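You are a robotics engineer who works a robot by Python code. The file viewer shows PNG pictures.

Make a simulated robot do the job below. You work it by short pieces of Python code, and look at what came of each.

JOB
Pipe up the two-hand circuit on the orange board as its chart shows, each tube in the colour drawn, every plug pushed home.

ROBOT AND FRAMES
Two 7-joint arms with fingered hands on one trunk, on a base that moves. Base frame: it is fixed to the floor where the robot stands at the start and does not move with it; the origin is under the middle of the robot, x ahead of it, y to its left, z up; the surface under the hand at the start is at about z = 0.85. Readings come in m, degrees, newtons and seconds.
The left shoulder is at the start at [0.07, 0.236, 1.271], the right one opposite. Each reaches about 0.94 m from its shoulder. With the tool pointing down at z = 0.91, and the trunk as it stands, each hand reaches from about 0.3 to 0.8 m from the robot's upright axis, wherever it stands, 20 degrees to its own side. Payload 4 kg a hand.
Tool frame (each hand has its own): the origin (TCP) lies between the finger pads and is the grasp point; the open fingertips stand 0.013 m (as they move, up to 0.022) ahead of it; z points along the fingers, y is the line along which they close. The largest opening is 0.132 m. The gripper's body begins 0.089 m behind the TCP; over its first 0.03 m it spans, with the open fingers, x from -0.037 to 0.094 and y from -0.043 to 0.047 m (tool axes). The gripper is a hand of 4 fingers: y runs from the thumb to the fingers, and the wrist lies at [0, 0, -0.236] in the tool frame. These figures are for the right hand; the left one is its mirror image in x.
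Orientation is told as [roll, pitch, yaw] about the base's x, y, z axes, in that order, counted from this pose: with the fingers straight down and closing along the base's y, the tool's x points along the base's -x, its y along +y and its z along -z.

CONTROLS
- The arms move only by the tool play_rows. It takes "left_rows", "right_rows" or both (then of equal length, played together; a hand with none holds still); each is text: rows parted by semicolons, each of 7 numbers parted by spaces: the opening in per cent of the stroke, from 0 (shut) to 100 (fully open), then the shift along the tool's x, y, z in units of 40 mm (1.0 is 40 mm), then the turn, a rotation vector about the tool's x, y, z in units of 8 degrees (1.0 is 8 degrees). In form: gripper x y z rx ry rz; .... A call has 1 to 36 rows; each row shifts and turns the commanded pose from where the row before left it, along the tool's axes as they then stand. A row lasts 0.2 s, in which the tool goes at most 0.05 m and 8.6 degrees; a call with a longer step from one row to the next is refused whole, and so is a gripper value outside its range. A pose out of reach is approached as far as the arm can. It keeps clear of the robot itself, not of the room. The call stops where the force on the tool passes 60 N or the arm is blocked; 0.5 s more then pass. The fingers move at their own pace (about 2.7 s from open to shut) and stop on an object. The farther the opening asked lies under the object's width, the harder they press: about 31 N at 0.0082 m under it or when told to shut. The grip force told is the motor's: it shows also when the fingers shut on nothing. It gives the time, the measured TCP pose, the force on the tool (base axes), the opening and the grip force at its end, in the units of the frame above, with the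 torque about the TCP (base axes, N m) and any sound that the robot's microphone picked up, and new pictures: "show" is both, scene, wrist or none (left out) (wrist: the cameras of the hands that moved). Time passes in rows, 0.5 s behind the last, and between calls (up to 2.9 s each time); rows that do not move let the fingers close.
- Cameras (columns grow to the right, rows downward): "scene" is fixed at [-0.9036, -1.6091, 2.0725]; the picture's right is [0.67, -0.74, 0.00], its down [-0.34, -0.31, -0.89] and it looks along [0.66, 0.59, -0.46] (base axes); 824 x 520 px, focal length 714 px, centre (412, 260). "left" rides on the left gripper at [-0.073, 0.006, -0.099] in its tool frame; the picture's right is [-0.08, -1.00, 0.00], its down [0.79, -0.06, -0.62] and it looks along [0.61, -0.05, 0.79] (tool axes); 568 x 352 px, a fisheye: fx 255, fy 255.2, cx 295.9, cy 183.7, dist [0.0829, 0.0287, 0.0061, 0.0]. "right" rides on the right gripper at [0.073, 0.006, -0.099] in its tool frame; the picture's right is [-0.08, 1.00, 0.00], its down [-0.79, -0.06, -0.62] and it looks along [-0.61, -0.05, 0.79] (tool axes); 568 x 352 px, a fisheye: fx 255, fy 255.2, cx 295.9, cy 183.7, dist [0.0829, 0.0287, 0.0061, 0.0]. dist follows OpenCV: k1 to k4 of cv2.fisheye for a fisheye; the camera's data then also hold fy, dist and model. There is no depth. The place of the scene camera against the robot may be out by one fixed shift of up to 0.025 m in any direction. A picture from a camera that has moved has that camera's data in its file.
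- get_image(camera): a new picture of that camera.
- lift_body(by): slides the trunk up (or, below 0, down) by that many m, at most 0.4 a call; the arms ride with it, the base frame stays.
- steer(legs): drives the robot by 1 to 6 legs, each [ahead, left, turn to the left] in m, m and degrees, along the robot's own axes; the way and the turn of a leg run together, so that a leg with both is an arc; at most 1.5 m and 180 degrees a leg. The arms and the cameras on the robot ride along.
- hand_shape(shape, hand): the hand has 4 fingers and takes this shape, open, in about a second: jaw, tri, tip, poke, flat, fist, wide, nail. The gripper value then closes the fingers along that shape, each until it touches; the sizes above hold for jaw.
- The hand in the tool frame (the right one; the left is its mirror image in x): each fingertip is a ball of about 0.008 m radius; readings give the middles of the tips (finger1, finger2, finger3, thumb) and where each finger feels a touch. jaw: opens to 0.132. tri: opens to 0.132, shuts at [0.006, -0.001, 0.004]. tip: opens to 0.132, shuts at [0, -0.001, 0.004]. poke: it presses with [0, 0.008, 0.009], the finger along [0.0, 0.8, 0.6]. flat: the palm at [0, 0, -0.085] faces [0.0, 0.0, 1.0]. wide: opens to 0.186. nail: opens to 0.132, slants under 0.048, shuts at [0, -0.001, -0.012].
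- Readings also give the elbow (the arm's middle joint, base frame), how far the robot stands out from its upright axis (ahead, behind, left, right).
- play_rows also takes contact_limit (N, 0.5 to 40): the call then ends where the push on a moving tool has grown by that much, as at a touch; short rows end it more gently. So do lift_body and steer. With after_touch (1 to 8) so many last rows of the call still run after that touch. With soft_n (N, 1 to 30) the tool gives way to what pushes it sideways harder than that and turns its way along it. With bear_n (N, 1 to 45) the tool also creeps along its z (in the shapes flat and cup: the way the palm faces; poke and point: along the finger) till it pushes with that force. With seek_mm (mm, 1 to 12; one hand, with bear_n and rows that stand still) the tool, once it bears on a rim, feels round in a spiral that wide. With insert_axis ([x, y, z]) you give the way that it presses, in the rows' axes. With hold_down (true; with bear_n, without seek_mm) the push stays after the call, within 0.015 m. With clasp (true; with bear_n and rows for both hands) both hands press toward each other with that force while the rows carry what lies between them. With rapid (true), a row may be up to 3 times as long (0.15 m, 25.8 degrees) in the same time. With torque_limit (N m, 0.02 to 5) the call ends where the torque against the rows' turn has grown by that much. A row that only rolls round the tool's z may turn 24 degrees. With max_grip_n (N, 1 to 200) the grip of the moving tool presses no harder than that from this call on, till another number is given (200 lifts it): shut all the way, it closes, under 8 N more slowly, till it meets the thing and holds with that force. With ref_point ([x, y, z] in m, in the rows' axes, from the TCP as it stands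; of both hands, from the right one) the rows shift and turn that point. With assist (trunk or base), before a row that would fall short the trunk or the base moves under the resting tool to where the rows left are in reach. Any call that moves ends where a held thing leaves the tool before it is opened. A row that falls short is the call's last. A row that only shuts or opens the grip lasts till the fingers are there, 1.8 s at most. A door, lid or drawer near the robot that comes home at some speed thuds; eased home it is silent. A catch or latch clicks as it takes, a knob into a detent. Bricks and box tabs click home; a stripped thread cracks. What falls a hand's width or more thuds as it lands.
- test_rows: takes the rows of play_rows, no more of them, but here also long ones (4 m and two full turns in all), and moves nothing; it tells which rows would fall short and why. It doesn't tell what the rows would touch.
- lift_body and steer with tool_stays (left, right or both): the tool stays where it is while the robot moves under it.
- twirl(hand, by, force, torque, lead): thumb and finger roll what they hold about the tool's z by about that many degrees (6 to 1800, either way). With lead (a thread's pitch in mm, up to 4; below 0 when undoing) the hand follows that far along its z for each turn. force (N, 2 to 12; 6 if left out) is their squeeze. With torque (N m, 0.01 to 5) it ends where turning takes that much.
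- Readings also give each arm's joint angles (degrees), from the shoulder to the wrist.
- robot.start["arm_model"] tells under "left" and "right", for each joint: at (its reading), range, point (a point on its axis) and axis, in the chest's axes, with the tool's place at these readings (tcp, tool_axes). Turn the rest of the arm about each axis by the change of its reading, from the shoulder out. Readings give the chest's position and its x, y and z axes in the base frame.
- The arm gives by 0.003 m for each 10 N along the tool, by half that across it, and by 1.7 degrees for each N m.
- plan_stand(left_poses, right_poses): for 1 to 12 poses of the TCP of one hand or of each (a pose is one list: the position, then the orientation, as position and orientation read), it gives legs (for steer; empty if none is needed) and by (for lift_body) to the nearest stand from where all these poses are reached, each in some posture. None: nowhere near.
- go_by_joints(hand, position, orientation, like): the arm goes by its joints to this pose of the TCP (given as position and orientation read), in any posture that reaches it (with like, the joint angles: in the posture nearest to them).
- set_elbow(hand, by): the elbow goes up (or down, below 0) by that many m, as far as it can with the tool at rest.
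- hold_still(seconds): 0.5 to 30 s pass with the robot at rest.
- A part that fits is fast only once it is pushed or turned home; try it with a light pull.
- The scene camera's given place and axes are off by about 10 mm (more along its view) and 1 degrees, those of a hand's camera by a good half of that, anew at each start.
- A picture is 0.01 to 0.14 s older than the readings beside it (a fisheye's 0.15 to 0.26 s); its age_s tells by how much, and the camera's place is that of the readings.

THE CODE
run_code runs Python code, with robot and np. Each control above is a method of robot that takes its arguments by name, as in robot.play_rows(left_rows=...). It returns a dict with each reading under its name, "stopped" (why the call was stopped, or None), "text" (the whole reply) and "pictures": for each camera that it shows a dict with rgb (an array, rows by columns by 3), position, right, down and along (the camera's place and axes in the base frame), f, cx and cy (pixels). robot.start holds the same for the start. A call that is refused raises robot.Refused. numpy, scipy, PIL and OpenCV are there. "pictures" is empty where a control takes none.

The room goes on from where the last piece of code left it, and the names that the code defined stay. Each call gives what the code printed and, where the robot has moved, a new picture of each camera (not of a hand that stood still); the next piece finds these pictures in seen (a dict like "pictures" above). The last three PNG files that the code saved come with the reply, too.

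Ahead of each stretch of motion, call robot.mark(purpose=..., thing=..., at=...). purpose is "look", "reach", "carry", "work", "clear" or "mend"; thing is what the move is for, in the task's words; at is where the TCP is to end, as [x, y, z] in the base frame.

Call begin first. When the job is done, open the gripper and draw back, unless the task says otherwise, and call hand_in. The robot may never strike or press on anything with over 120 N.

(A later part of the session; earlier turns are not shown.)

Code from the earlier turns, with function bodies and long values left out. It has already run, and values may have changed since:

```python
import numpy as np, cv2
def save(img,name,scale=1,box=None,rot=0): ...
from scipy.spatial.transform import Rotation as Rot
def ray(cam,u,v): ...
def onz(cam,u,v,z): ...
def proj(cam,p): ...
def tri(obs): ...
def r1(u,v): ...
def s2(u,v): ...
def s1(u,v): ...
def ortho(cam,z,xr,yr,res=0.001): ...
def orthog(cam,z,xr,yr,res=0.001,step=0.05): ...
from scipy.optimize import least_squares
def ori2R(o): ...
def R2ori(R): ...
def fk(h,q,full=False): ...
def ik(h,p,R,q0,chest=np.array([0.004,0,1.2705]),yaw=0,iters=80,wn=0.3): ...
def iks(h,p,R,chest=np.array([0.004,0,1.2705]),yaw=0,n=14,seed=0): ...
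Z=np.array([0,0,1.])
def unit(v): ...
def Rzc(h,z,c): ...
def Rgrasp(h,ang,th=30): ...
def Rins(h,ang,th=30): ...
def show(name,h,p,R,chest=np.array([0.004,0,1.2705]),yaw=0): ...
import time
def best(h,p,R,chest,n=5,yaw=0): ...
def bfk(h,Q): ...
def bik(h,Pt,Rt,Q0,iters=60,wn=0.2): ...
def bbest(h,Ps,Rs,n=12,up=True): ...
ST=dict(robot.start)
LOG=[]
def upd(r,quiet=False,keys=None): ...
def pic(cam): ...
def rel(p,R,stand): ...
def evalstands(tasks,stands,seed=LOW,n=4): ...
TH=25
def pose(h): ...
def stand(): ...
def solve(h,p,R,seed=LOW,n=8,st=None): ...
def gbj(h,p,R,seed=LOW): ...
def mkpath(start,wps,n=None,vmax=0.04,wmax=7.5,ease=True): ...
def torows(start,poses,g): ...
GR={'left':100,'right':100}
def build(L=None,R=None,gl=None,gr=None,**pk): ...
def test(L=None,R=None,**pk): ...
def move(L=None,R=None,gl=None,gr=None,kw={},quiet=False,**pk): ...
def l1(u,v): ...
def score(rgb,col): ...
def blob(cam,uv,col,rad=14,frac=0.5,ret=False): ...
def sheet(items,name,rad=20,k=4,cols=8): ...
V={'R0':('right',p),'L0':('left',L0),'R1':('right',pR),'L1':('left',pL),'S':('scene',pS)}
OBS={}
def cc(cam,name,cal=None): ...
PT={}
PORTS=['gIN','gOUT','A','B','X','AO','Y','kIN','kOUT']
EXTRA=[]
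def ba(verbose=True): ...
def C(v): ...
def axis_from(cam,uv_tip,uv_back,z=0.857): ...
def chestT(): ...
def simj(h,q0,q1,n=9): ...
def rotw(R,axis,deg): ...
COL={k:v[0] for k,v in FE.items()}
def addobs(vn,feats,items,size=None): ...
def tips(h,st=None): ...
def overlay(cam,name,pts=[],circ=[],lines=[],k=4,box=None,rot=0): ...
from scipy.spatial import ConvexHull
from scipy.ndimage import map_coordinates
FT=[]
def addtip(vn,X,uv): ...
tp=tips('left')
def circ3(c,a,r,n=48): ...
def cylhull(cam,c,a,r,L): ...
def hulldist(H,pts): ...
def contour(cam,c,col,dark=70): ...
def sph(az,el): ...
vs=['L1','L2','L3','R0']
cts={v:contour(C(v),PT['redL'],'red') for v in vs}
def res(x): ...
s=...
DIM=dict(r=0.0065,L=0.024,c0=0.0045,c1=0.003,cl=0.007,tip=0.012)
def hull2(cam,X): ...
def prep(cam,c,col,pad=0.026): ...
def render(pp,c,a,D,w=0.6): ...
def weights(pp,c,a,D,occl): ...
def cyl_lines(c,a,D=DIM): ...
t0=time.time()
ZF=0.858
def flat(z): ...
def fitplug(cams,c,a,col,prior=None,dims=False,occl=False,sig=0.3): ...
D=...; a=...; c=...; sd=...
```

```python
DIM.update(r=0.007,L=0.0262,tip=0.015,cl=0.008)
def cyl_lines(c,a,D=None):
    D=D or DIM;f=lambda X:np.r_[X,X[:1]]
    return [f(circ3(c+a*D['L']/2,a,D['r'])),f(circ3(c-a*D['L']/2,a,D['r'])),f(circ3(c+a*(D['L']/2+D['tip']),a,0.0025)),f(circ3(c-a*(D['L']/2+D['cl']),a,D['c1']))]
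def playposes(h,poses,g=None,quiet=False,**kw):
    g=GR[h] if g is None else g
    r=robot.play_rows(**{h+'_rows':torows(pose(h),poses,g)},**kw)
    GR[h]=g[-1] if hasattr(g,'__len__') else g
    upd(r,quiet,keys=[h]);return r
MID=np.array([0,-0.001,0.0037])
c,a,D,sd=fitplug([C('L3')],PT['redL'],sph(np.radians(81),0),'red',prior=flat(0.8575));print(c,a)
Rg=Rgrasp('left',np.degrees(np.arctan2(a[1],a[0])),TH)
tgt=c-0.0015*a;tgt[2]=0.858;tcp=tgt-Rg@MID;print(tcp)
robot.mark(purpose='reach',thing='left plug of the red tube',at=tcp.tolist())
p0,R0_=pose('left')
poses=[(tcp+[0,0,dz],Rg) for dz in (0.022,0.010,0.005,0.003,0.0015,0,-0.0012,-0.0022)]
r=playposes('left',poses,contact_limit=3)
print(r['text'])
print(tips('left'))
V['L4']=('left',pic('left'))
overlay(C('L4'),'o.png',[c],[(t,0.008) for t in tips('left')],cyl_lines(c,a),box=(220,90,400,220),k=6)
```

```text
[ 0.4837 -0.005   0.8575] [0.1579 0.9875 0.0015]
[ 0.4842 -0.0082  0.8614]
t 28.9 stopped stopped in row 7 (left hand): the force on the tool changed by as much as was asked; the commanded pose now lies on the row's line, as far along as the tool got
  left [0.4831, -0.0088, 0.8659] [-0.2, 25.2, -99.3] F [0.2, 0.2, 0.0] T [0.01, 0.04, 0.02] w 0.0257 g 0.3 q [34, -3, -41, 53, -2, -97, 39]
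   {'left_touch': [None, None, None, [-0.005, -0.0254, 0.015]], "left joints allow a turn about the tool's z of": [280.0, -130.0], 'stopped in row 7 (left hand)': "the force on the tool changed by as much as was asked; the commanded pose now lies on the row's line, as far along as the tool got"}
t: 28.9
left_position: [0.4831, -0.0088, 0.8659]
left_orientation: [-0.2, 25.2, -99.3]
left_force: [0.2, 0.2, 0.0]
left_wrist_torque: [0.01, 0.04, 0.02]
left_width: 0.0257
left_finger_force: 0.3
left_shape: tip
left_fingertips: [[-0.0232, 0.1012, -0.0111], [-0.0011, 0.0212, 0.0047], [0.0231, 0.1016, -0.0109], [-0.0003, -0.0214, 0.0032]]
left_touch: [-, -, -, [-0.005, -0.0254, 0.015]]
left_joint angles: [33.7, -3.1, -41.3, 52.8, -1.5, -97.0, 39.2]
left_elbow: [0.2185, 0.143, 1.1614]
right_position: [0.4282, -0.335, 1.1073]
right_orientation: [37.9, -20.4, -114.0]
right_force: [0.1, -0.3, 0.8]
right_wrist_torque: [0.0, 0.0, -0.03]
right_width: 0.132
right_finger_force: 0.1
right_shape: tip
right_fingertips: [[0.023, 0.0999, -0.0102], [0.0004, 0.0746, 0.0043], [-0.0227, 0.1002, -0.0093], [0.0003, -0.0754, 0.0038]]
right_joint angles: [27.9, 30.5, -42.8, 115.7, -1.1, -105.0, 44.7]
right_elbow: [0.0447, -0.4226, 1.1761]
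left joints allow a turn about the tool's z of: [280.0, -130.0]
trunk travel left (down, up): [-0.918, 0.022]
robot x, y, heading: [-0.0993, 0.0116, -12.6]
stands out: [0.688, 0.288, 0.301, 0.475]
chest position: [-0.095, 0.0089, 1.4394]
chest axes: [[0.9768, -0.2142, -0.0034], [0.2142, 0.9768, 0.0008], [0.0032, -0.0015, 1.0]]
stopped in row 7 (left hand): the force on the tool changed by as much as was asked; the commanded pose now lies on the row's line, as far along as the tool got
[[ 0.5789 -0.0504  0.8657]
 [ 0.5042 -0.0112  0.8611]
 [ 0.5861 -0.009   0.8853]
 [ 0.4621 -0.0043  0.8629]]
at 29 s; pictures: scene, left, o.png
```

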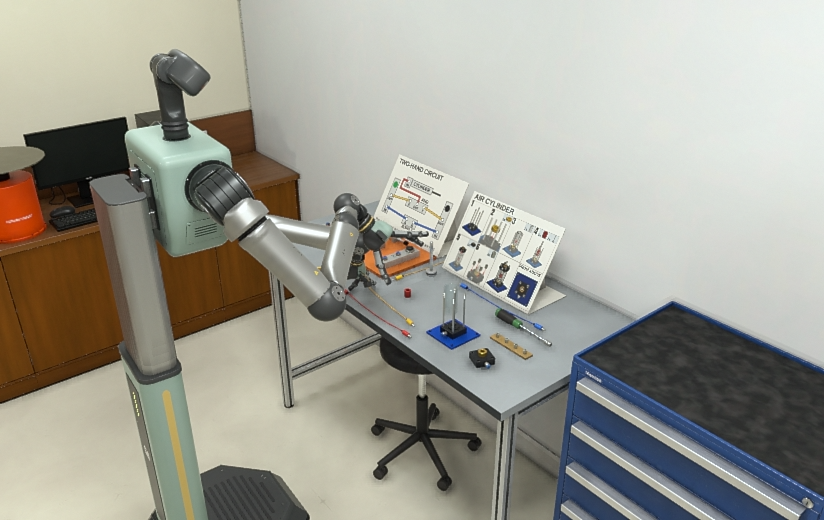

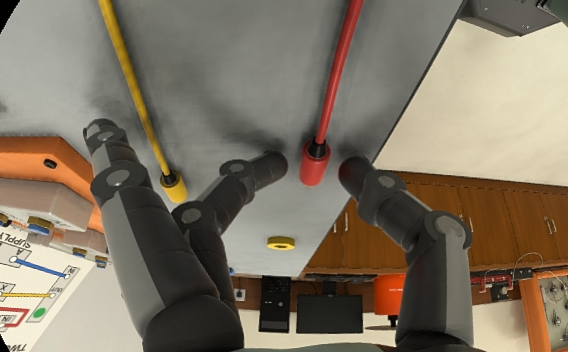

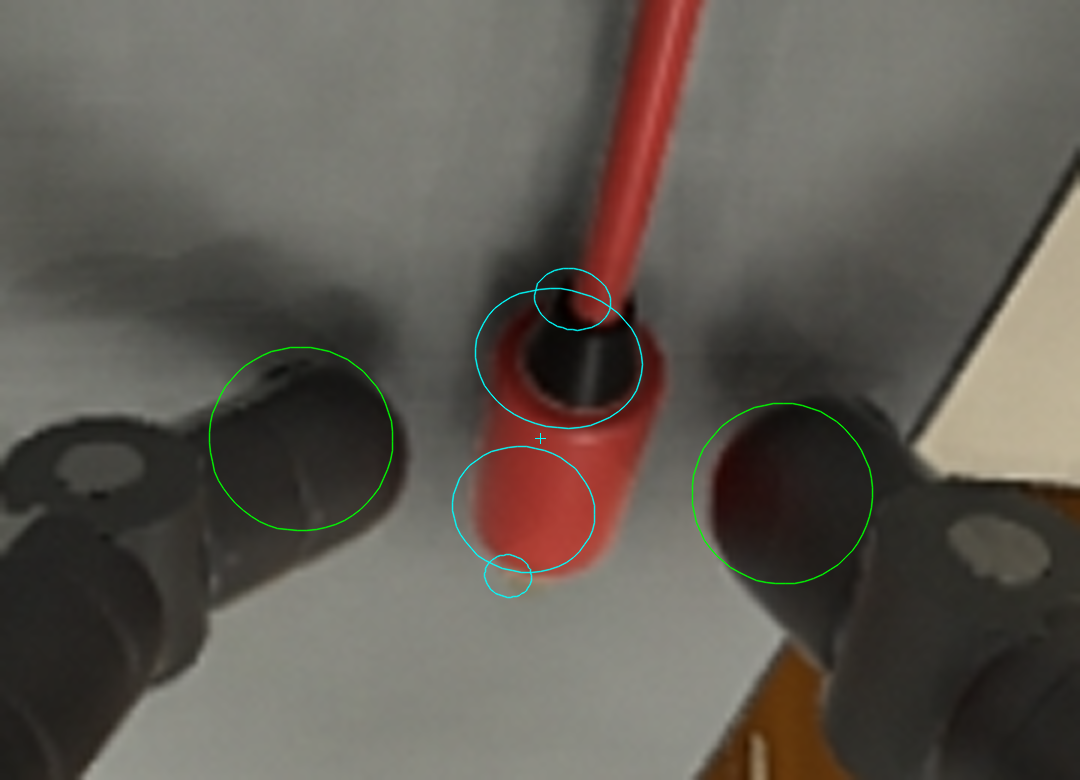

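```python
robot.mark(purpose='reach',thing='left plug of the red tube',at=(pose('left')[0]-[0,0,0.0015]).tolist())
p0,R0_=pose('left')
q=(p0+[0,0,-0.0018],R0_)
r=playposes('left',[q,q,q,q],g=[20,0,0,0])
print(ST['left_fingertips'],r.get('left_touch'));print(tips('left'))
V['L5']=('left',pic('left'))
overlay(C('L5'),'o.png',[c],[(t,0.008) for t in tips('left')],cyl_lines(c,a),box=(220,90,400,220),k=6)
```

```text
t 30.1 stopped None
  left [0.4826, -0.0104, 0.8654] [-0.4, 25.2, -99.3] F [-2.2, 0.4, 7.6] T [0.07, 0.18, 0.04] w 0.0047 g 20.9 q [34, -3, -41, 52, -2, -97, 39]
   {'left_mean force': [-1.78, 0.59, 5.97], 'left_touch': [None, [-0.0018, 0.0047, 0.01], None, [-0.0041, -0.0174, 0.0131]], 'right_mean force': [-0.16, -0.07, -0.18], "left joints allow a turn about the tool's z of": [270.0, -130.0]}
[[-0.0233, 0.1, -0.0098], [-0.0005, 0.0103, 0.0068], [0.0237, 0.1001, -0.0105], [-0.0001, -0.0173, 0.004]] [None, [-0.0018, 0.0047, 0.01], None, [-0.0041, -0.0174, 0.0131]]
[[ 0.5773 -0.0512  0.8637]
 [ 0.4931 -0.0096  0.859 ]
 [ 0.5842 -0.0095  0.8844]
 [ 0.4658 -0.0061  0.8618]]
at 30 s; pictures: scene, left, o.png
```

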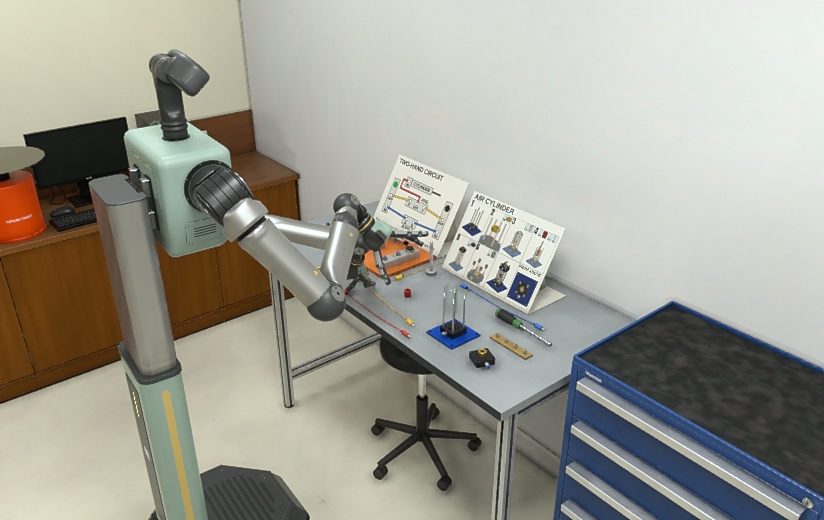

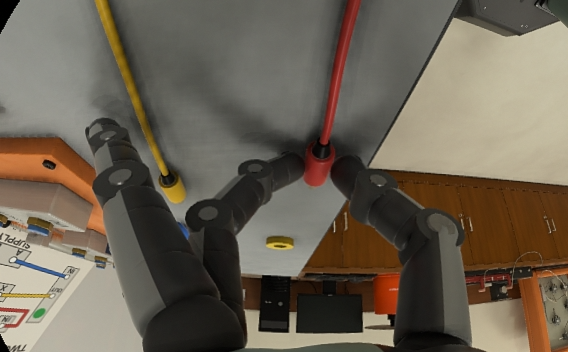

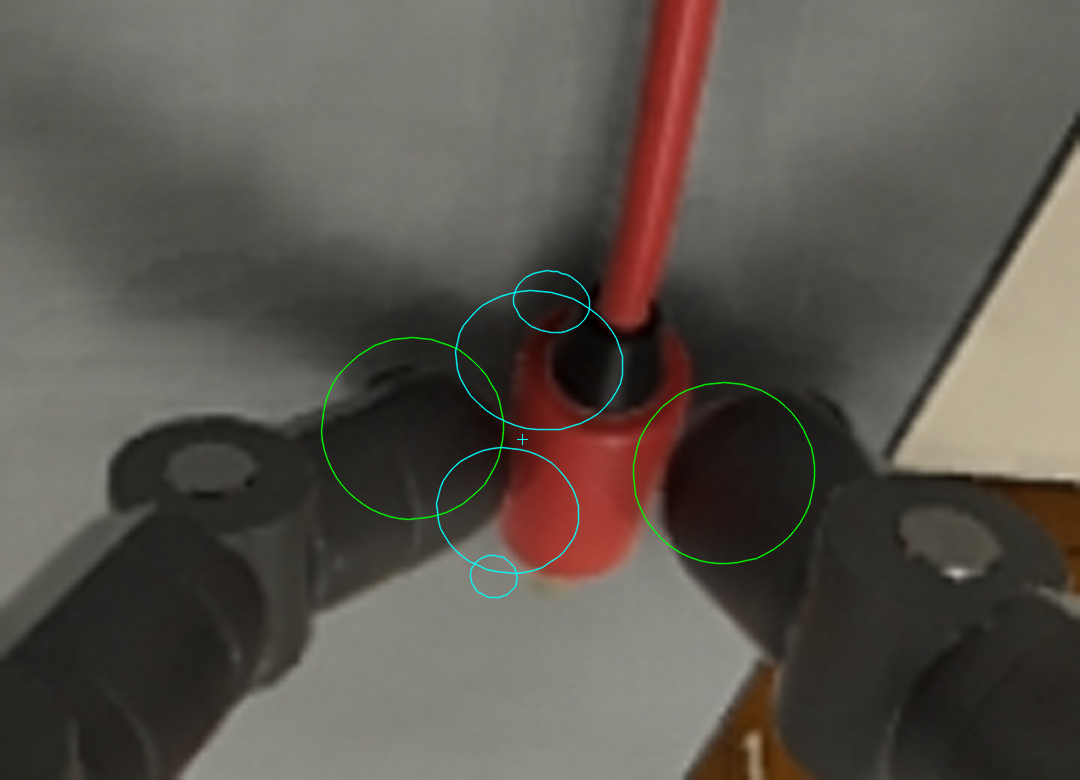

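```python
p0,R0_=pose('left')
robot.mark(purpose='carry',thing='left plug of the red tube',at=(p0+[0,0,0.02]).tolist())
r=playposes('left',[(p0+[0,0,dz],R0_) for dz in (0,0,0.002,0.006,0.013,0.02)],g=0)
print(ST['left_fingertips'],r.get('left_touch'))
V['L6']=('left',pic('left'))
overlay(C('L6'),'o.png',[],[(t,0.008) for t in tips('left')],box=(220,90,400,220),k=6)
```

```text
t 31.7 stopped None
  left [0.4852, -0.0075, 0.8818] [0.0, 25.1, -99.3] F [0.5, 0.1, -0.2] T [-0.01, -0.02, -0.01] w 0.0071 g 14.4 q [33, -2, -41, 57, -2, -100, 39]
   {'left_touch': [None, [-0.0016, 0.0039, 0.0061], None, [-0.0005, -0.0084, 0.0058]], "left joints allow a turn about the tool's z of": [280.0, -160.0]}
[[-0.0232, 0.0802, 0.0031], [0.0003, 0.009, 0.0051], [0.0237, 0.0834, 0.0018], [0.0001, -0.0146, 0.0028]] [None, [-0.0016, 0.0039, 0.0061], None, [-0.0005, -0.0084, 0.0058]]
at 32 s; pictures: scene, left, o.png
```

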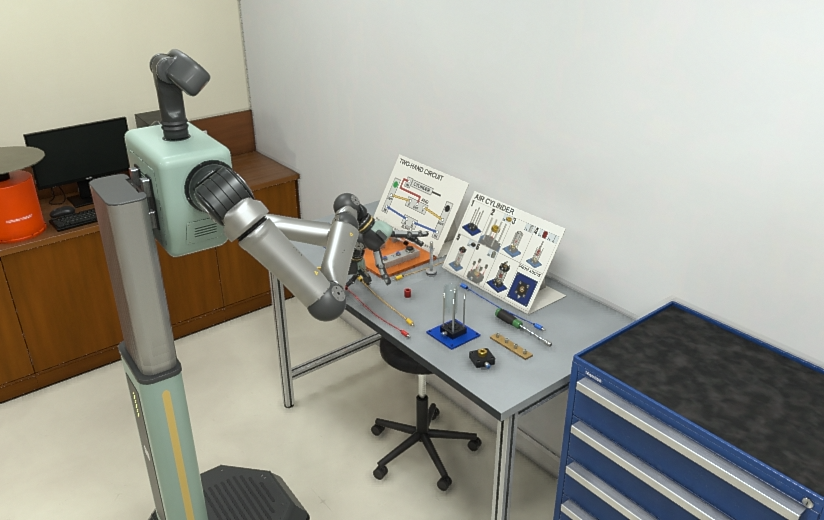

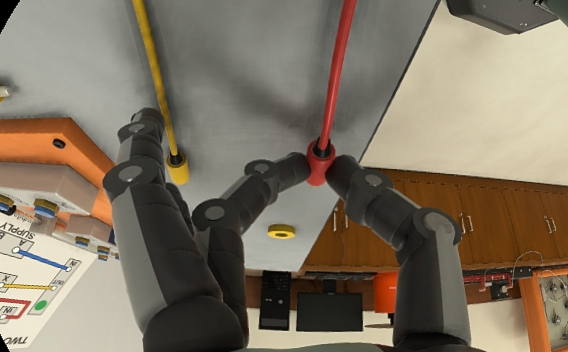

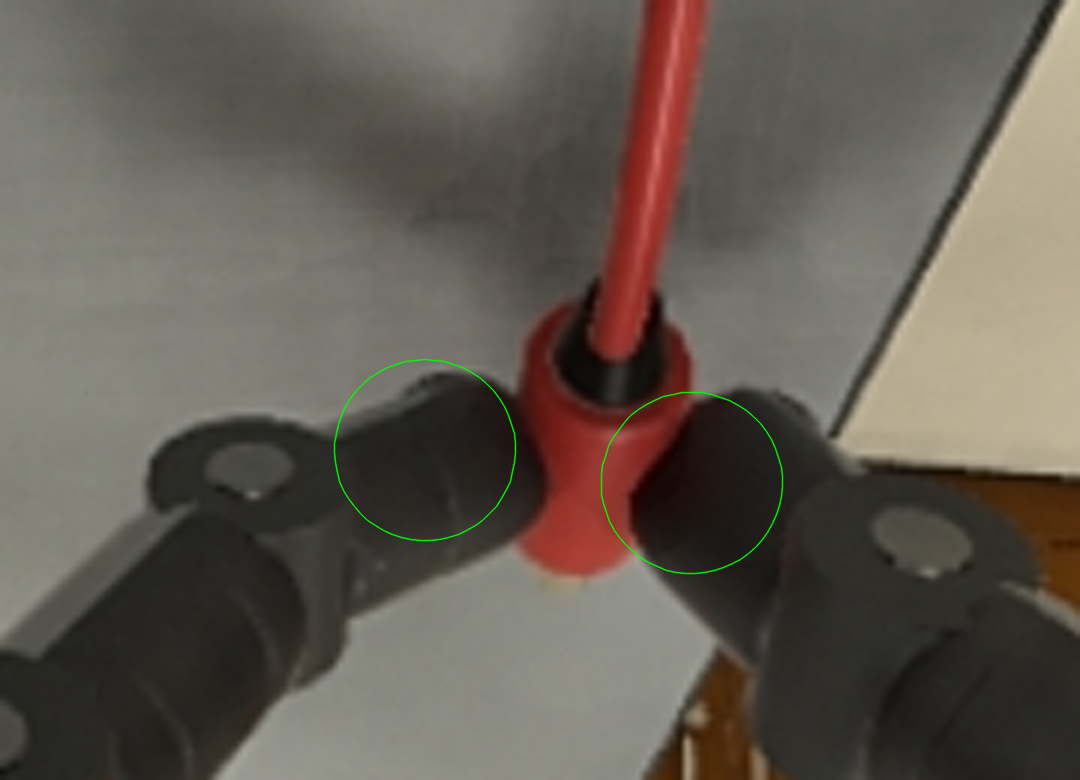

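```python
for cn,cam,st in LOG:
    if cn=='scene':continue
    p=np.array(st[cn+'_position']);R=ori2R(st[cn+'_orientation'])
    print(cn,st['t'],(R.T@(cam['position']-p)*1000).round(1),(R.T@cam['along']).round(4),(R.T@cam['right']).round(4))
print(r['text'])
```

```text
right 1.8 [ 73.8   5.2 -99. ] [-0.6138 -0.0472  0.7881] [-0.0786  0.997  -0.0015]
left 11.8 [-73.7   6.6 -98.5] [ 0.6145 -0.0469  0.7876] [-0.0756 -0.9972 -0.0002]
right 11.8 [ 71.2   5.4 -96.5] [-0.615  -0.0459  0.7872] [-0.0758  0.9971 -0.0011]
left 15.7 [-71.9   6.7 -98.1] [ 0.6149 -0.0467  0.7873] [-0.0762 -0.997   0.0003]
right 21.9 [ 74.2   6.1 -98.2] [-0.6151 -0.0478  0.787 ] [-0.0778  0.997  -0.0002]
left 24.3 [ -74.     7.2 -100.2] [ 0.6155 -0.0457  0.7868] [-0.0759 -0.9972  0.0014]
left 24.8 [ -74.2    7.5 -100.1] [ 0.6167 -0.0481  0.7857] [-0.0778 -0.997   0.0002]
left 24.8 [ -74.2    7.5 -100.1] [ 0.6167 -0.0481  0.7857] [-0.0778 -0.997   0.0002]
left 25.3 [ -74.2    7.4 -100.1] [ 0.6168 -0.0465  0.7856] [-0.0764 -0.9971  0.0009]
left 25.8 [ -74.2    7.4 -100.2] [ 0.6168 -0.0465  0.7856] [-0.0764 -0.9971  0.001 ]
left 26.3 [ -74.2    7.3 -100.1] [ 0.6168 -0.0465  0.7857] [-0.0764 -0.9971  0.001 ]
left 28.9 [-72.7   6.2 -98.8] [ 0.6137 -0.0481  0.7881] [-0.0793 -0.9968  0.001 ]
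left 30.1 [-71.7   4.7 -98.9] [ 0.6145 -0.0459  0.7875] [-0.0752 -0.9972  0.0004]
left 31.7 [-72.6   4.8 -99.6] [ 0.6153 -0.0477  0.7868] [-0.0762 -0.9971 -0.0009]
t: 31.7
left_position: [0.4852, -0.0075, 0.8818]
left_orientation: [0.0, 25.1, -99.3]
left_force: [0.5, 0.1, -0.2]
left_wrist_torque: [-0.01, -0.02, -0.01]
left_width: 0.0071
left_finger_force: 14.4
left_shape: tip
left_fingertips: [[-0.0232, 0.0802, 0.0031], [0.0003, 0.009, 0.0051], [0.0237, 0.0834, 0.0018], [0.0001, -0.0146, 0.0028]]
left_touch: [-, [-0.0016, 0.0039, 0.0061], -, [-0.0005, -0.0084, 0.0058]]
left_joint angles: [33.3, -2.2, -40.8, 56.7, -1.7, -100.0, 38.8]
left_elbow: [0.2146, 0.145, 1.1604]
right_position: [0.4296, -0.3348, 1.1077]
right_orientation: [37.8, -20.4, -114.2]
right_force: [-0.1, 0.0, 0.6]
right_wrist_torque: [-0.03, -0.02, 0.01]
right_width: 0.132
right_finger_force: 0.1
right_shape: tip
right_fingertips: [[0.0225, 0.1012, -0.0097], [0.0004, 0.0746, 0.0043], [-0.0227, 0.1011, -0.0099], [0.0003, -0.0754, 0.0038]]
right_joint angles: [27.9, 30.5, -42.8, 115.7, -1.1, -105.0, 44.7]
right_elbow: [0.0497, -0.423, 1.1741]
left joints allow a turn about the tool's z of: [280.0, -160.0]
trunk travel left (down, up): [-0.918, 0.022]
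robot x, y, heading: [-0.0993, 0.0116, -12.6]
stands out: [0.681, 0.288, 0.302, 0.475]
chest position: [-0.0947, 0.0095, 1.4378]
chest axes: [[0.9768, -0.2142, -0.0035], [0.2142, 0.9768, 0.0008], [0.0032, -0.0015, 1.0]]
at 32 s; pictures: none, as the robot has not moved
```

```python
NOM={}
for h,sg in (('left',-1),('right',1)):
    al=unit([-sg*0.615,-0.047,0.7872]);ri=np.array([-0.0768,sg*0.997,0.0]);ri=unit(ri-(ri@al)*al)
    NOM[h]=(np.array([sg*0.073,0.006,-0.099]),np.column_stack([ri,np.cross(al,ri),al]))
def fuse(h,cam,st):
    p=np.array(st[h+'_position']);R=ori2R(st[h+'_orientation'])
    Rm=Rot.from_matrix(np.column_stack([cam['right'],cam['down'],cam['along']]))
    Rf=Rot.concatenate([Rm,Rot.from_matrix(R@NOM[h][1])]).mean().as_matrix()
    Rt=Rf@NOM[h][1].T;pf=0.5*(np.array(cam['position'])+p+Rt@NOM[h][0])
    o=dict(cam);o.update(position=pf,right=Rf[:,0],down=Rf[:,1],along=Rf[:,2],tool=(pf-Rt@NOM[h][0],Rt),ft=np.array(st[h+'_fingertips']));return o
def toolcam(h,cam,cal=None):
    o=dict(cam);p,R=NOM[h];o.update(position=p,right=R[:,0],down=R[:,1],along=R[:,2]);return cc(o,h,cal)
for vn,(cn,cam) in list(V.items()):
    if cn=='scene':continue
    st=[s for c_,cm,s in LOG if cm is cam]
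    st=st[0] if st else robot.start
    V[vn]=(cn,fuse(cn,cam,st))
def view(vn,h):
    cam=pic(h);V[vn]=(h,fuse(h,cam,ST) if h!='scene' else cam);return C(vn)
FT[:]=[('left',V['L3'][1]['ft'][1],np.array([273,164.8])),('left',V['L3'][1]['ft'][3],np.array([353.8,172.5])),
       ('left',V['L6'][1]['ft'][1],np.array([220+546/6-.5-15.2,90+462/6-.5])),('left',V['L6'][1]['ft'][3],np.array([220+632/6-.5+15.2,90+488/6-.5]))]
EXTRA[:]=[lambda cal,X,x: np.concatenate([(proj(toolcam(h,V['L3'][1],cal),P_)-uv)/1.0 for h,P_,uv in FT]),lambda cal,X,x:[(x[-2]-0.857)/0.0005]]
for v,fn,ang in (('L1','redL',81),('L2','redL',81),('L3','redL',81),('L4','redL',81),('L2','yAL',74),('L3','yAL',74),('L4','yAL',74),('R0','redR',-99),('R2','redR',-99)):
    c,a,D,sd=fitplug([C(v)],PT[fn],sph(np.radians(ang),0),COL[fn],prior=flat(0.857));OBS[v,fn]=proj(C(v),c)
ba()
robot.mark(purpose='reach',thing='right plug of the red tube',at=PT['redR'].tolist())
Rr=Rgrasp('right',-99.4,TH)
Lw=[(np.array([0.484,-0.015,0.905]),Rgrasp('left',81,-12))]
Rw=[(PT['redR']+[0,0,0.13],rotw(Rr,[0.16,0.99,0],-12)),(PT['redR']+[0,0,0.045],Rr)]
test(L=Lw,R=Rw)
```

```text
left [-7.7  1.8 -4.9] [ 0.02  0.13 -0.43] sd [0.4 0.3 0.6] [0.07 0.08 0.08]
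right [ 2.1  2.3 -4.5] [-1.17  0.62 -0.09] sd [0.9 0.9 0.6] [0.11 0.08 0.07]
scene [ -2.8  10.7 -20.6] [ 0.11 -0.69  0.02] sd [7.2 7.6 7. ] [0.17 0.16 0.15]
zflat,zport [0.8572 0.8969] [0.0004 0.0011] rms 0.2761888856078497
big [(('L3', 'redL'), [1.8, -0.0]), (('L3', 'yAL'), [1.4, 0.2])]
{'A': [0.7222, 0.2311, 0.8968], 'AO': [0.8026, 0.1936, 0.8969], 'B': [0.7142, 0.1819, 0.8969], 'CY': [0.8935, 0.2862, 0.9003], 'X': [0.8112, 0.2429, 0.8969], 'Y': [0.7947, 0.144, 0.8969], 'bAR': [0.6355, 0.1375, 0.8574], 'bBL': [0.7822, -0.2872, 0.8573], 'bBR': [0.7362, -0.6206, 0.8573], 'gIN': [0.7593, 0.3955, 0.8969], 'gOUT': [0.8194, 0.3864, 0.8968], 'green': [0.8713, 0.3749, 0.8991], 'kIN': [0.7002, 0.0168, 0.8968], 'kOUT': [0.7601, 0.0075, 0.8968], 'rcyl': [0.6113, -0.1789, 0.8614], 'redL': [0.4828, -0.0042, 0.8571], 'redR': [0.4296, -0.3377, 0.8573], 'ring': [0.5269, 0.183, 0.8538], 'sFL': [0.7224, 0.4549, 0.862], 'sFR': [0.647, -0.0268, 0.8631], 'yAL': [0.5797, 0.0225, 0.8573], 'yAR': [0.4857, -0.3021, 0.8573], 'yBn': [0.6783, -0.0738, 0.8572]}
7 rows: every row is in reach
left fingertips at the last pose, as now bent (base frame): [[0.559, -0.051, 0.908], [0.492, -0.018, 0.902], [0.57, -0.007, 0.9], [0.468, -0.014, 0.904]]
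right fingertips at the last pose, as now bent (base frame): [[0.534, -0.329, 0.902], [0.503, -0.351, 0.898], [0.527, -0.37, 0.922], [0.355, -0.327, 0.899]]
at 32 s; pictures: scene
```

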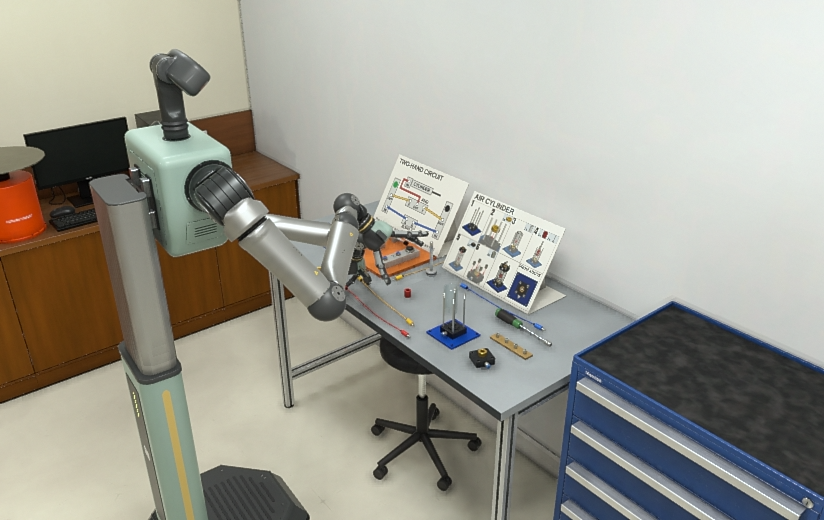

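```python
r=test(L=Lw,R=Rw,n=12)
if 'every row is in reach' in r['text']:
    move(L=Lw,R=Rw,gl=0,gr=20,n=12)
    upd(robot.hold_still(seconds=0.6),quiet=True)
    cam=view('R3','right');view('L7','left')
    print(ST['left_fingertips'],ST['right_fingertips'],ST['left_finger_force'])
    overlay(cam,'o.png',[PT['redR']],[(t,0.008) for t in tips('right')],box=(180,60,400,230),k=5)
```

```text
12 rows: every row is in reach
left fingertips at the last pose, as now bent (base frame): [[0.559, -0.051, 0.908], [0.492, -0.018, 0.902], [0.57, -0.007, 0.9], [0.468, -0.014, 0.904]]
right fingertips at the last pose, as now bent (base frame): [[0.534, -0.329, 0.902], [0.503, -0.351, 0.898], [0.527, -0.37, 0.921], [0.355, -0.327, 0.898]]
t 36.2 stopped None
  left [0.4823, -0.0156, 0.9064] [0.0, -11.6, -99.0] F [-0.2, -0.4, -0.4] T [0.02, 0.01, 0.0] w 0.0067 g 14.2 q [24, -12, 13, 70, -58, -95, 54]
  right [0.4311, -0.3381, 0.9025] [0.3, -25.1, -99.4] F [0.3, 0.9, 0.5] T [0.0, 0.0, 0.01] w 0.026 g 0.1 q [29, 10, -33, 70, -4, -99, 25]
   {'left_touch': [None, [-0.0012, 0.0047, 0.0071], None, [-0.0012, -0.0097, 0.0064]], "left joints allow a turn about the tool's z of": [250.0, 0.0], "right joints allow a turn about the tool's z of": [220.0, -270.0]}
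   err left [-1.7 -0.6  1.4] mm 0.4 deg
   err right [ 1.5 -0.4  0.2] mm 0.3 deg
[[-0.0224, 0.0766, 0.0036], [-0.0004, 0.0085, 0.0048], [0.0225, 0.0879, -0.0009], [0.0001, -0.0146, 0.0028]] [[0.0228, 0.1034, -0.0123], [-0.0006, 0.021, 0.0051], [-0.0234, 0.1018, -0.0116], [-0.0008, -0.0235, 0.0031]] 13.6
at 37 s; pictures: scene, right, left, o.png
```

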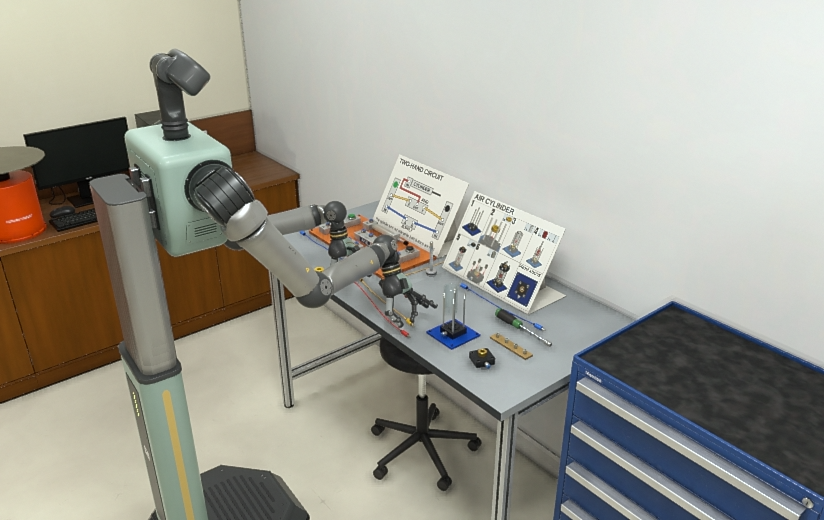

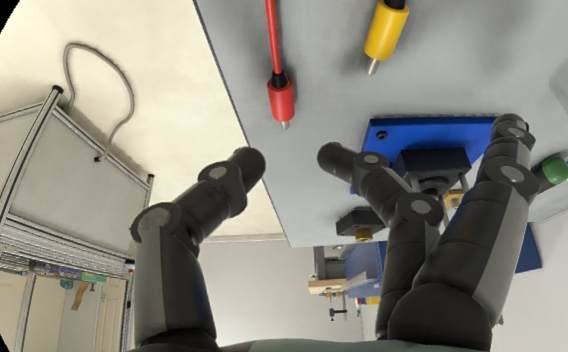

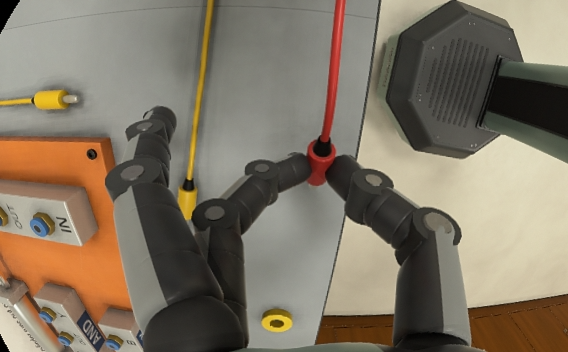

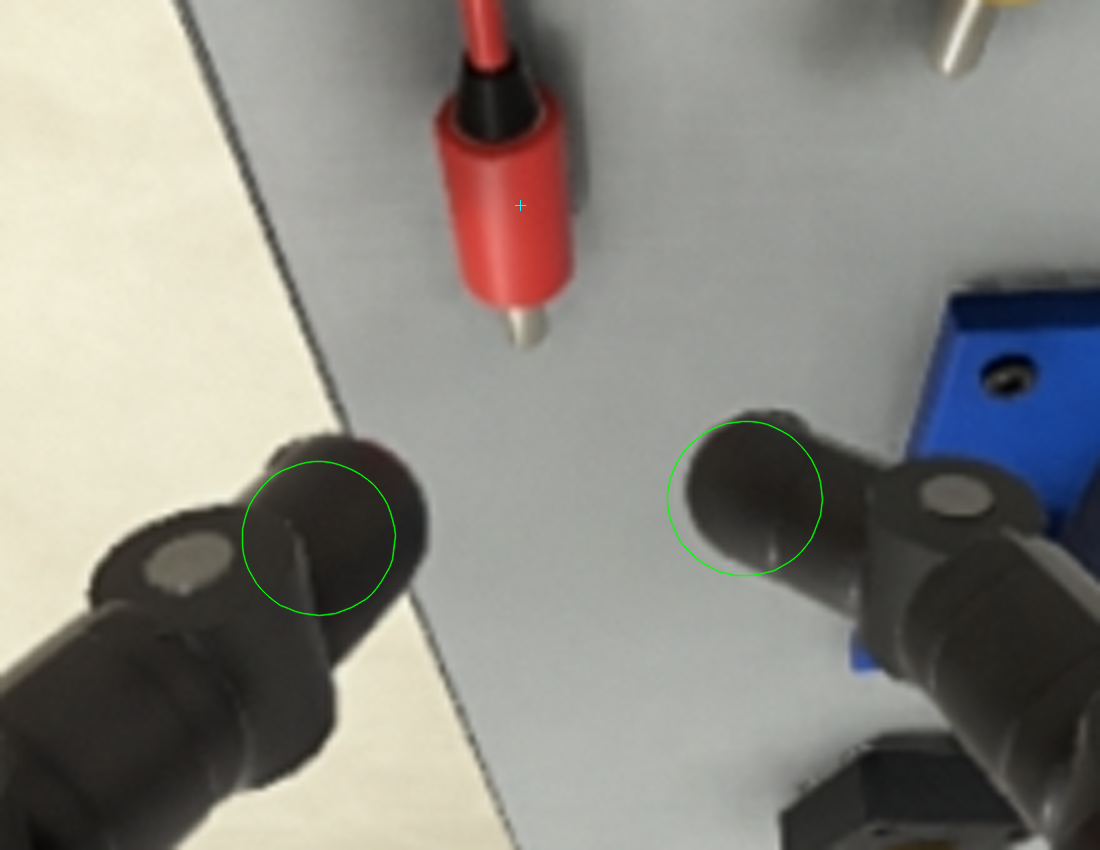

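```python
ft=V['R3'][1]['ft'];FT+= [('right',ft[1],np.array([332.1,157.5])),('right',ft[3],np.array([250,162.9]))]
c,a,D,sd=fitplug([C('R3')],PT['yAR'],sph(np.radians(-106),0),'yellow',prior=flat(0.857));OBS['R3','yAR']=proj(C('R3'),c);print(c,a)
items=[];addobs('L7',['kIN','kOUT','Y','AO','B','ring'],items)
c,a,D,sd=fitplug([C('L7')],PT['yBn'],sph(np.radians(172),0),'yellow',prior=flat(0.857));OBS['L7','yBn']=proj(C('L7'),c);print(c,a)
sheet(items,'sh.png')
ba()
cam=C('R3')
c,a,D,sd=fitplug([cam],onz(cam,281,101,0.857),sph(np.radians(-99),0),'red',prior=flat(0.857));print(c,np.degrees(np.arctan2(a[1],a[0])),cam['tool'][0])
tp=cam['ft']@cam['tool'][1].T+cam['tool'][0]
overlay(cam,'o.png',[c],[(t,0.008) for t in tp],cyl_lines(c,a),box=(180,60,400,230),k=5)
```

```text
[ 0.4878 -0.3014  0.8571] [-0.2881 -0.9576  0.0036]
[ 0.6753 -0.0737  0.857 ] [-0.9882  0.1531  0.0016]
left [-7.5  2.  -5.6] [ 0.02  0.05 -0.48] sd [0.4 0.3 0.4] [0.06 0.08 0.06]
right [ 0.2  3.8 -3.7] [-0.98  0.76  0.01] sd [0.4 0.5 0.5] [0.07 0.05 0.06]
scene [ -2.9  14.2 -16.5] [ 0.19 -0.69  0.06] sd [7.1 7.4 6.9] [0.17 0.16 0.15]
zflat,zport [0.8574 0.8976] [0.0004 0.001 ] rms 0.3209089067748065
big [(('L3', 'redL'), [1.8, -0.0]), (('L3', 'yAL'), [1.5, 0.1])]
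{'A': [0.7219, 0.2303, 0.8976], 'AO': [0.8029, 0.1929, 0.8977], 'B': [0.7147, 0.181, 0.8976], 'CY': [0.8924, 0.2847, 0.9017], 'X': [0.8111, 0.2421, 0.8977], 'Y': [0.7949, 0.1431, 0.8977], 'bAR': [0.6358, 0.1373, 0.8576], 'bBL': [0.7811, -0.2875, 0.8575], 'bBR': [0.7354, -0.6198, 0.8574], 'gIN': [0.7594, 0.3949, 0.8977], 'gOUT': [0.8195, 0.3857, 0.8976], 'green': [0.8716, 0.3747, 0.8997], 'kIN': [0.7001, 0.0159, 0.8976], 'kOUT': [0.7598, 0.0067, 0.8976], 'rcyl': [0.6109, -0.1796, 0.8622], 'redL': [0.4827, -0.0046, 0.8574], 'redR': [0.4289, -0.338, 0.8575], 'ring': [0.5269, 0.1825, 0.8546], 'sFL': [0.7225, 0.4544, 0.862], 'sFR': [0.6474, -0.0275, 0.863], 'yAL': [0.5799, 0.0221, 0.8576], 'yAR': [0.4861, -0.3023, 0.8574], 'yBn': [0.6773, -0.0741, 0.8571]}
[ 0.4268 -0.337   0.857 ] -100.44471260427306 [ 0.4311 -0.3378  0.9029]
at 37 s; pictures: sh.png, o.png
```

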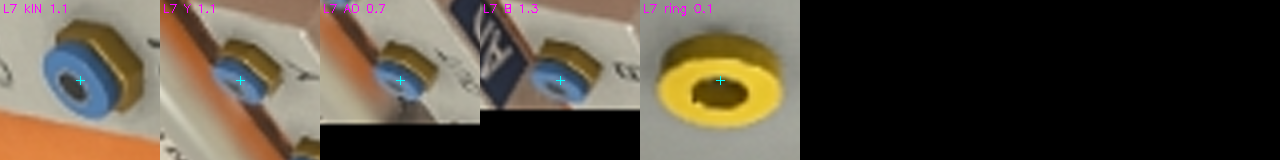

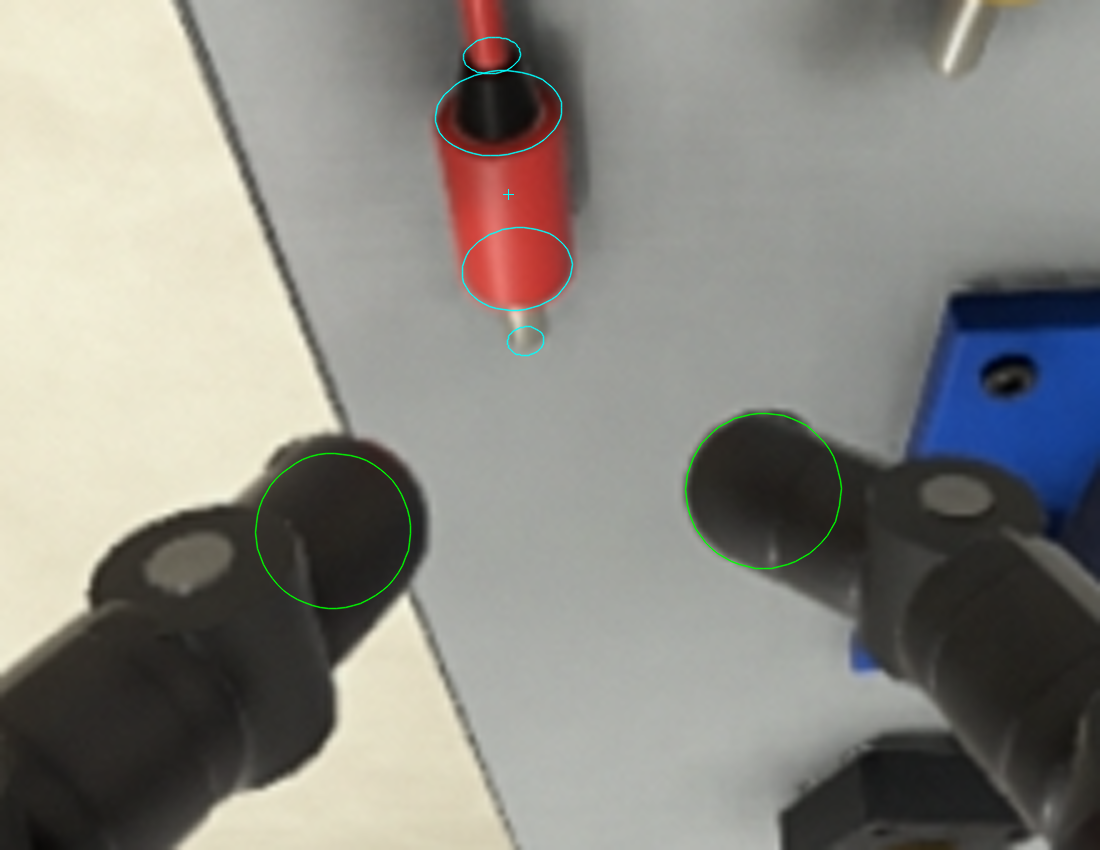

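```python
FUS={}
def pose(h):
    if h in FUS and FUS[h][0]==ST['t']: return FUS[h][1]
    return np.array(ST[h+'_position']),ori2R(ST[h+'_orientation'])
def view(vn,h):
    cam=pic(h);V[vn]=(h,fuse(h,cam,ST) if h!='scene' else cam)
    if h!='scene':FUS[h]=(ST['t'],V[vn][1]['tool'])
    return C(vn)
FUS['right']=(ST['t'],V['R3'][1]['tool'])
MID=np.array([0,-0.0025,0.004])
def grasp(h,c,a,thing,th=TH,back=0.0,lift=0.02):
    Rg=Rgrasp(h,np.degrees(np.arctan2(a[1],a[0])),th)
    tgt=c-back*a;tgt[2]=0.8610;tcp=tgt-Rg@MID
    robot.mark(purpose='reach',thing=thing,at=tcp.tolist())
    h0=pose(h)[0][2]-tcp[2]
    dzs=[d for d in (0.05,0.022,0.010,0.005,0.003,0.0015,0,-0.0012,-0.0024,-0.0036) if d<h0-0.008]
    r=playposes(h,[(tcp+[0,0,dz],Rg) for dz in dzs],contact_limit=3)
    return r,tcp,Rg
def shut(h,pre=0.0008,lift=0.02,thing=''):
    p0,R0_=pose(h);q=(p0+[0,0,-pre],R0_)
    r=playposes(h,[q]*6,g=[GR[h],0,0,0,0,0])
    p0,R0_=pose(h)
    robot.mark(purpose='carry',thing=thing,at=(p0+[0,0,lift]).tolist())
    r=playposes(h,[(p0+[0,0,dz],R0_) for dz in (0.002,0.006,0.013,lift)],g=0)
    print(ST[h+'_fingertips']);return r
r,tcp,Rg_=grasp('right',c,a,'right plug of the red tube');print(tcp,tips('right'))
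cam=view('R4','right')
c2,a2,D,sd=fitplug([cam],c,a,'red',prior=flat(0.857),occl=True)
pt,Rt=cam['tool'];print('plug in tool',Rt.T@(c2-pt),Rt.T@a2)
if r['stopped'] and abs((Rt.T@(c2-pt))[1]+0.0025)<0.003:
    shut('right',thing='right plug of the red tube')
    cam=view('R5','right')
overlay(cam,'o.png',[],[(t,0.008) for t in tips('right')],box=(200,90,380,220),k=6)
```

```text
t 39.8 stopped stopped in row 7 (right hand): the force on the tool changed by as much as was asked; the commanded pose now lies on the row's line, as far along as the tool got
  right [0.429, -0.336, 0.8655] [-0.2, -24.8, -100.2] F [0.9, 0.4, 0.6] T [0.03, 0.04, -0.01] w 0.0257 g 0.1 q [29, 9, -34, 63, -2, -94, 26]
   {'left_touch': [None, [-0.0006, 0.0047, 0.0072], None, [-0.0009, -0.0088, 0.0059]], 'right_touch': [None, None, None, [0.0059, -0.0252, 0.0148]], "right joints allow a turn about the tool's z of": [230.0, -320.0], 'stopped in row 7 (right hand)': "the force on the tool changed by as much as was asked; the commanded pose now lies on the row's line, as far along as the tool got"}
[ 0.4295 -0.3358  0.8646] [[ 0.5354 -0.329   0.8668]
 [ 0.4492 -0.3424  0.8611]
 [ 0.5263 -0.3703  0.8855]
 [ 0.4055 -0.3338  0.8631]]
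plug in tool [ 0.0007 -0.0006  0.0091] [-0.9057 -0.003   0.424 ]
t 41.7 stopped None
  right [0.4294, -0.3355, 0.8652] [-0.2, -24.8, -100.2] F [-0.4, 0.2, 2.8] T [-0.02, 0.01, 0.02] w 0.0097 g 30.3 q [29, 9, -34, 63, -2, -94, 26]
   {'left_mean force': [-0.02, -0.16, -0.13], 'left_touch': [None, [-0.001, 0.0039, 0.0072], None, [-0.0012, -0.0087, 0.0054]], 'right_mean force': [-0.97, 0.01, 3.19], 'right_touch': [None, [0.001, 0.0048, 0.0061], None, [0.0013, -0.0086, 0.005]], "right joints allow a turn about the tool's z of": [230.0, -320.0]}
t 42.8 stopped None
  right [0.428, -0.336, 0.8843] [-0.2, -24.8, -100.2] F [-0.3, -0.1, 0.1] T [0.0, -0.01, 0.02] w 0.0091 g 14.1 q [28, 9, -33, 67, -3, -97, 26]
   {'left_touch': [None, [-0.0014, 0.0044, 0.007], None, [-0.0012, -0.0092, 0.0056]], 'right_touch': [None, [0.0005, 0.0053, 0.0064], None, [0.0014, -0.0081, 0.0051]], "right joints allow a turn about the tool's z of": [230.0, -290.0]}
[[0.0232, 0.0829, 0.0021], [-0.0003, 0.0096, 0.0046], [-0.0227, 0.0851, 0.0006], [-0.0003, -0.0137, 0.0024]]
at 43 s; pictures: scene, right, o.png
```

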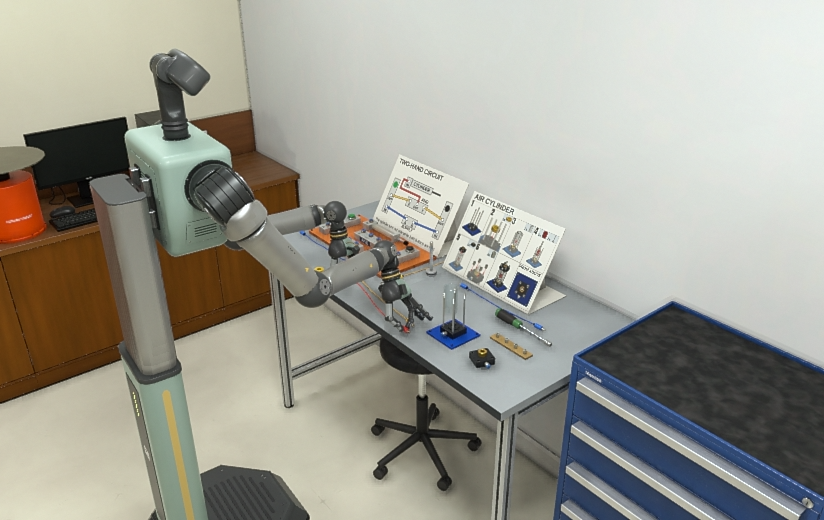

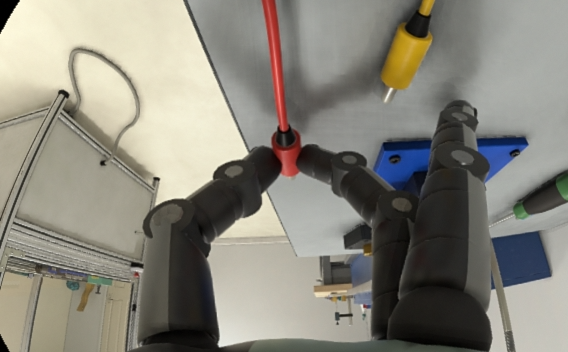

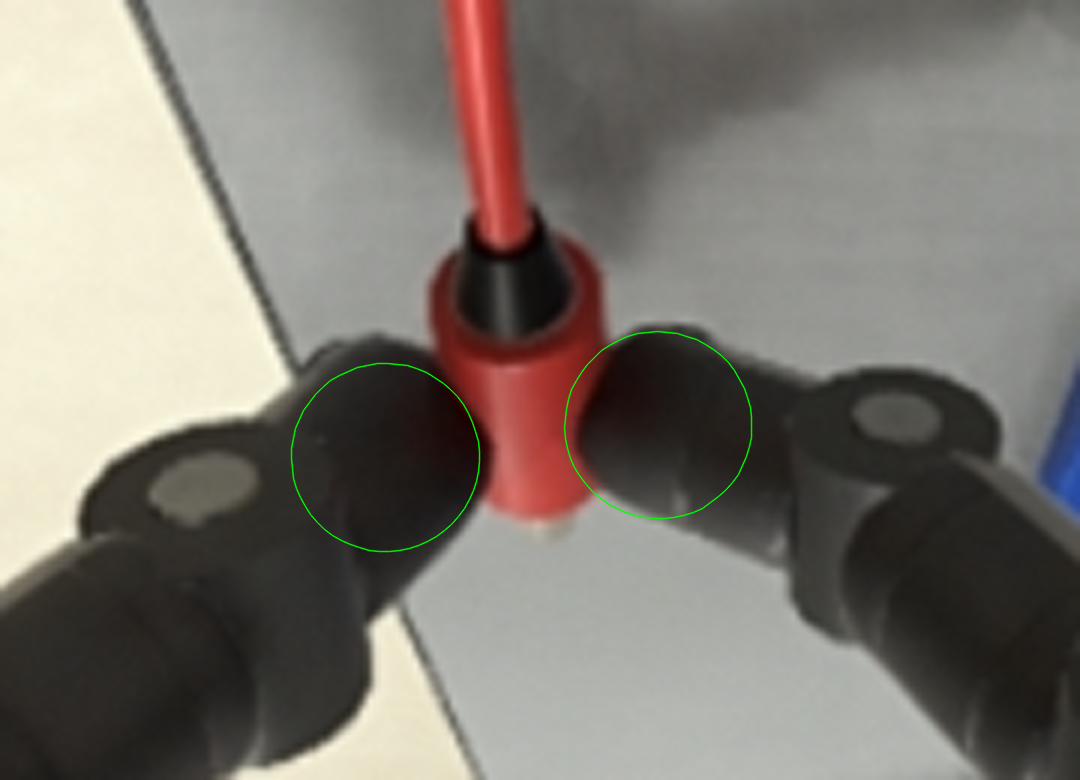

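```python
dv=unit(np.r_[(PT['gIN']+PT['gOUT']-PT['kIN']-PT['kOUT'])[:2],0]);du=np.array([dv[1],-dv[0],0]);BANG=np.degrees(np.arctan2(du[1],du[0]));O=np.r_[PT['AO'][:2],0]
def toB(p): p=np.array(p)-O;return np.stack([p@du,p@dv,p[...,2]],-1)
def frB(u,v,z): return O+u*du+v*dv+z*Z
print(BANG,{k:toB(PT[k]).round(4).tolist() for k in PORTS+['CY','green','sFR','sFL']})
BOX={'AND':(-0.032,0.016,-0.07,0.07,0.886),'SUP':(-0.117,-0.069,-0.045,0.045,0.886),'G':(-0.105,0.065,0.171,0.211,0.886),'K':(-0.105,0.065,-0.211,-0.171,0.886),'CYb':(0.058,0.09,0.09,0.12,0.89),'board':(-0.132,0.128,-0.255,0.255,0.86)}
def boxlines(b,z0=0.86):
    u0,u1,v0,v1,z=b;cs=[(u0,v0),(u1,v0),(u1,v1),(u0,v1),(u0,v0)];L=[]
    for i in range(4):
        L.append(np.linspace(frB(*cs[i],z),frB(*cs[i+1],z),12));L.append(np.linspace(frB(*cs[i],z),frB(*cs[i],z0 if z>0.861 else 0.85),3))
    return L
Ls=sum([boxlines(b) for b in BOX.values()],[])
overlay(C('L1'),'o.png',[PT[k] for k in PORTS+['CY']],[],Ls,box=(170,90,440,260),k=5,rot=2)
overlay(C('L2'),'o2.png',[PT[k] for k in PORTS+['CY']],[],Ls,box=(150,0,310,200),k=5,rot=-1)
tc=toolcam('left',V['L6'][1])
def onx(cam,u,v,x): o,d=ray(cam,u,v);return o+d*(x-o[0])/d[0]
for nm,uv,x in (('f1 DIP',(139,127),-0.032),('f1 PIP',(124,174),-0.033),('f2 DIP',(261,168),-0.009),('f2 PIP',(212,212),-0.010),('th DIP',(374,181),-0.009),('th PIP',(442,224),-0.010),('f1 MCP',(195,335),-0.023),('th MCP',(432,345),0)): print(nm,onx(tc,*uv,x))
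```

```text
-8.92345905244013 {'gIN': [-0.0743, 0.1928, 0.8977], 'gOUT': [-0.0135, 0.193, 0.8976], 'A': [-0.0858, 0.0244, 0.8976], 'B': [-0.0853, -0.0255, 0.8976], 'X': [0.0005, 0.0499, 0.8977], 'AO': [0.0, 0.0, 0.8977], 'Y': [-0.0001, -0.0505, 0.8977], 'kIN': [-0.0741, -0.1908, 0.8976], 'kOUT': [-0.0137, -0.1906, 0.8976], 'CY': [0.0742, 0.1045, 0.9017], 'green': [0.0397, 0.1902, 0.8997], 'sFR': [-0.1194, -0.2418, 0.863], 'sFL': [-0.12, 0.2458, 0.862]}
f1 DIP [-0.032   0.0715 -0.0217]
f1 PIP [-0.033   0.0591 -0.0528]
f2 DIP [-0.009   0.0242 -0.0114]
f2 PIP [-0.01    0.0384 -0.0419]
th DIP [-0.009  -0.0268 -0.0151]
th PIP [-0.01   -0.0494 -0.0416]
f1 MCP [-0.023   0.029  -0.0886]
th MCP [ 0.     -0.0337 -0.0837]
at 43 s; pictures: o.png, o2.png
```

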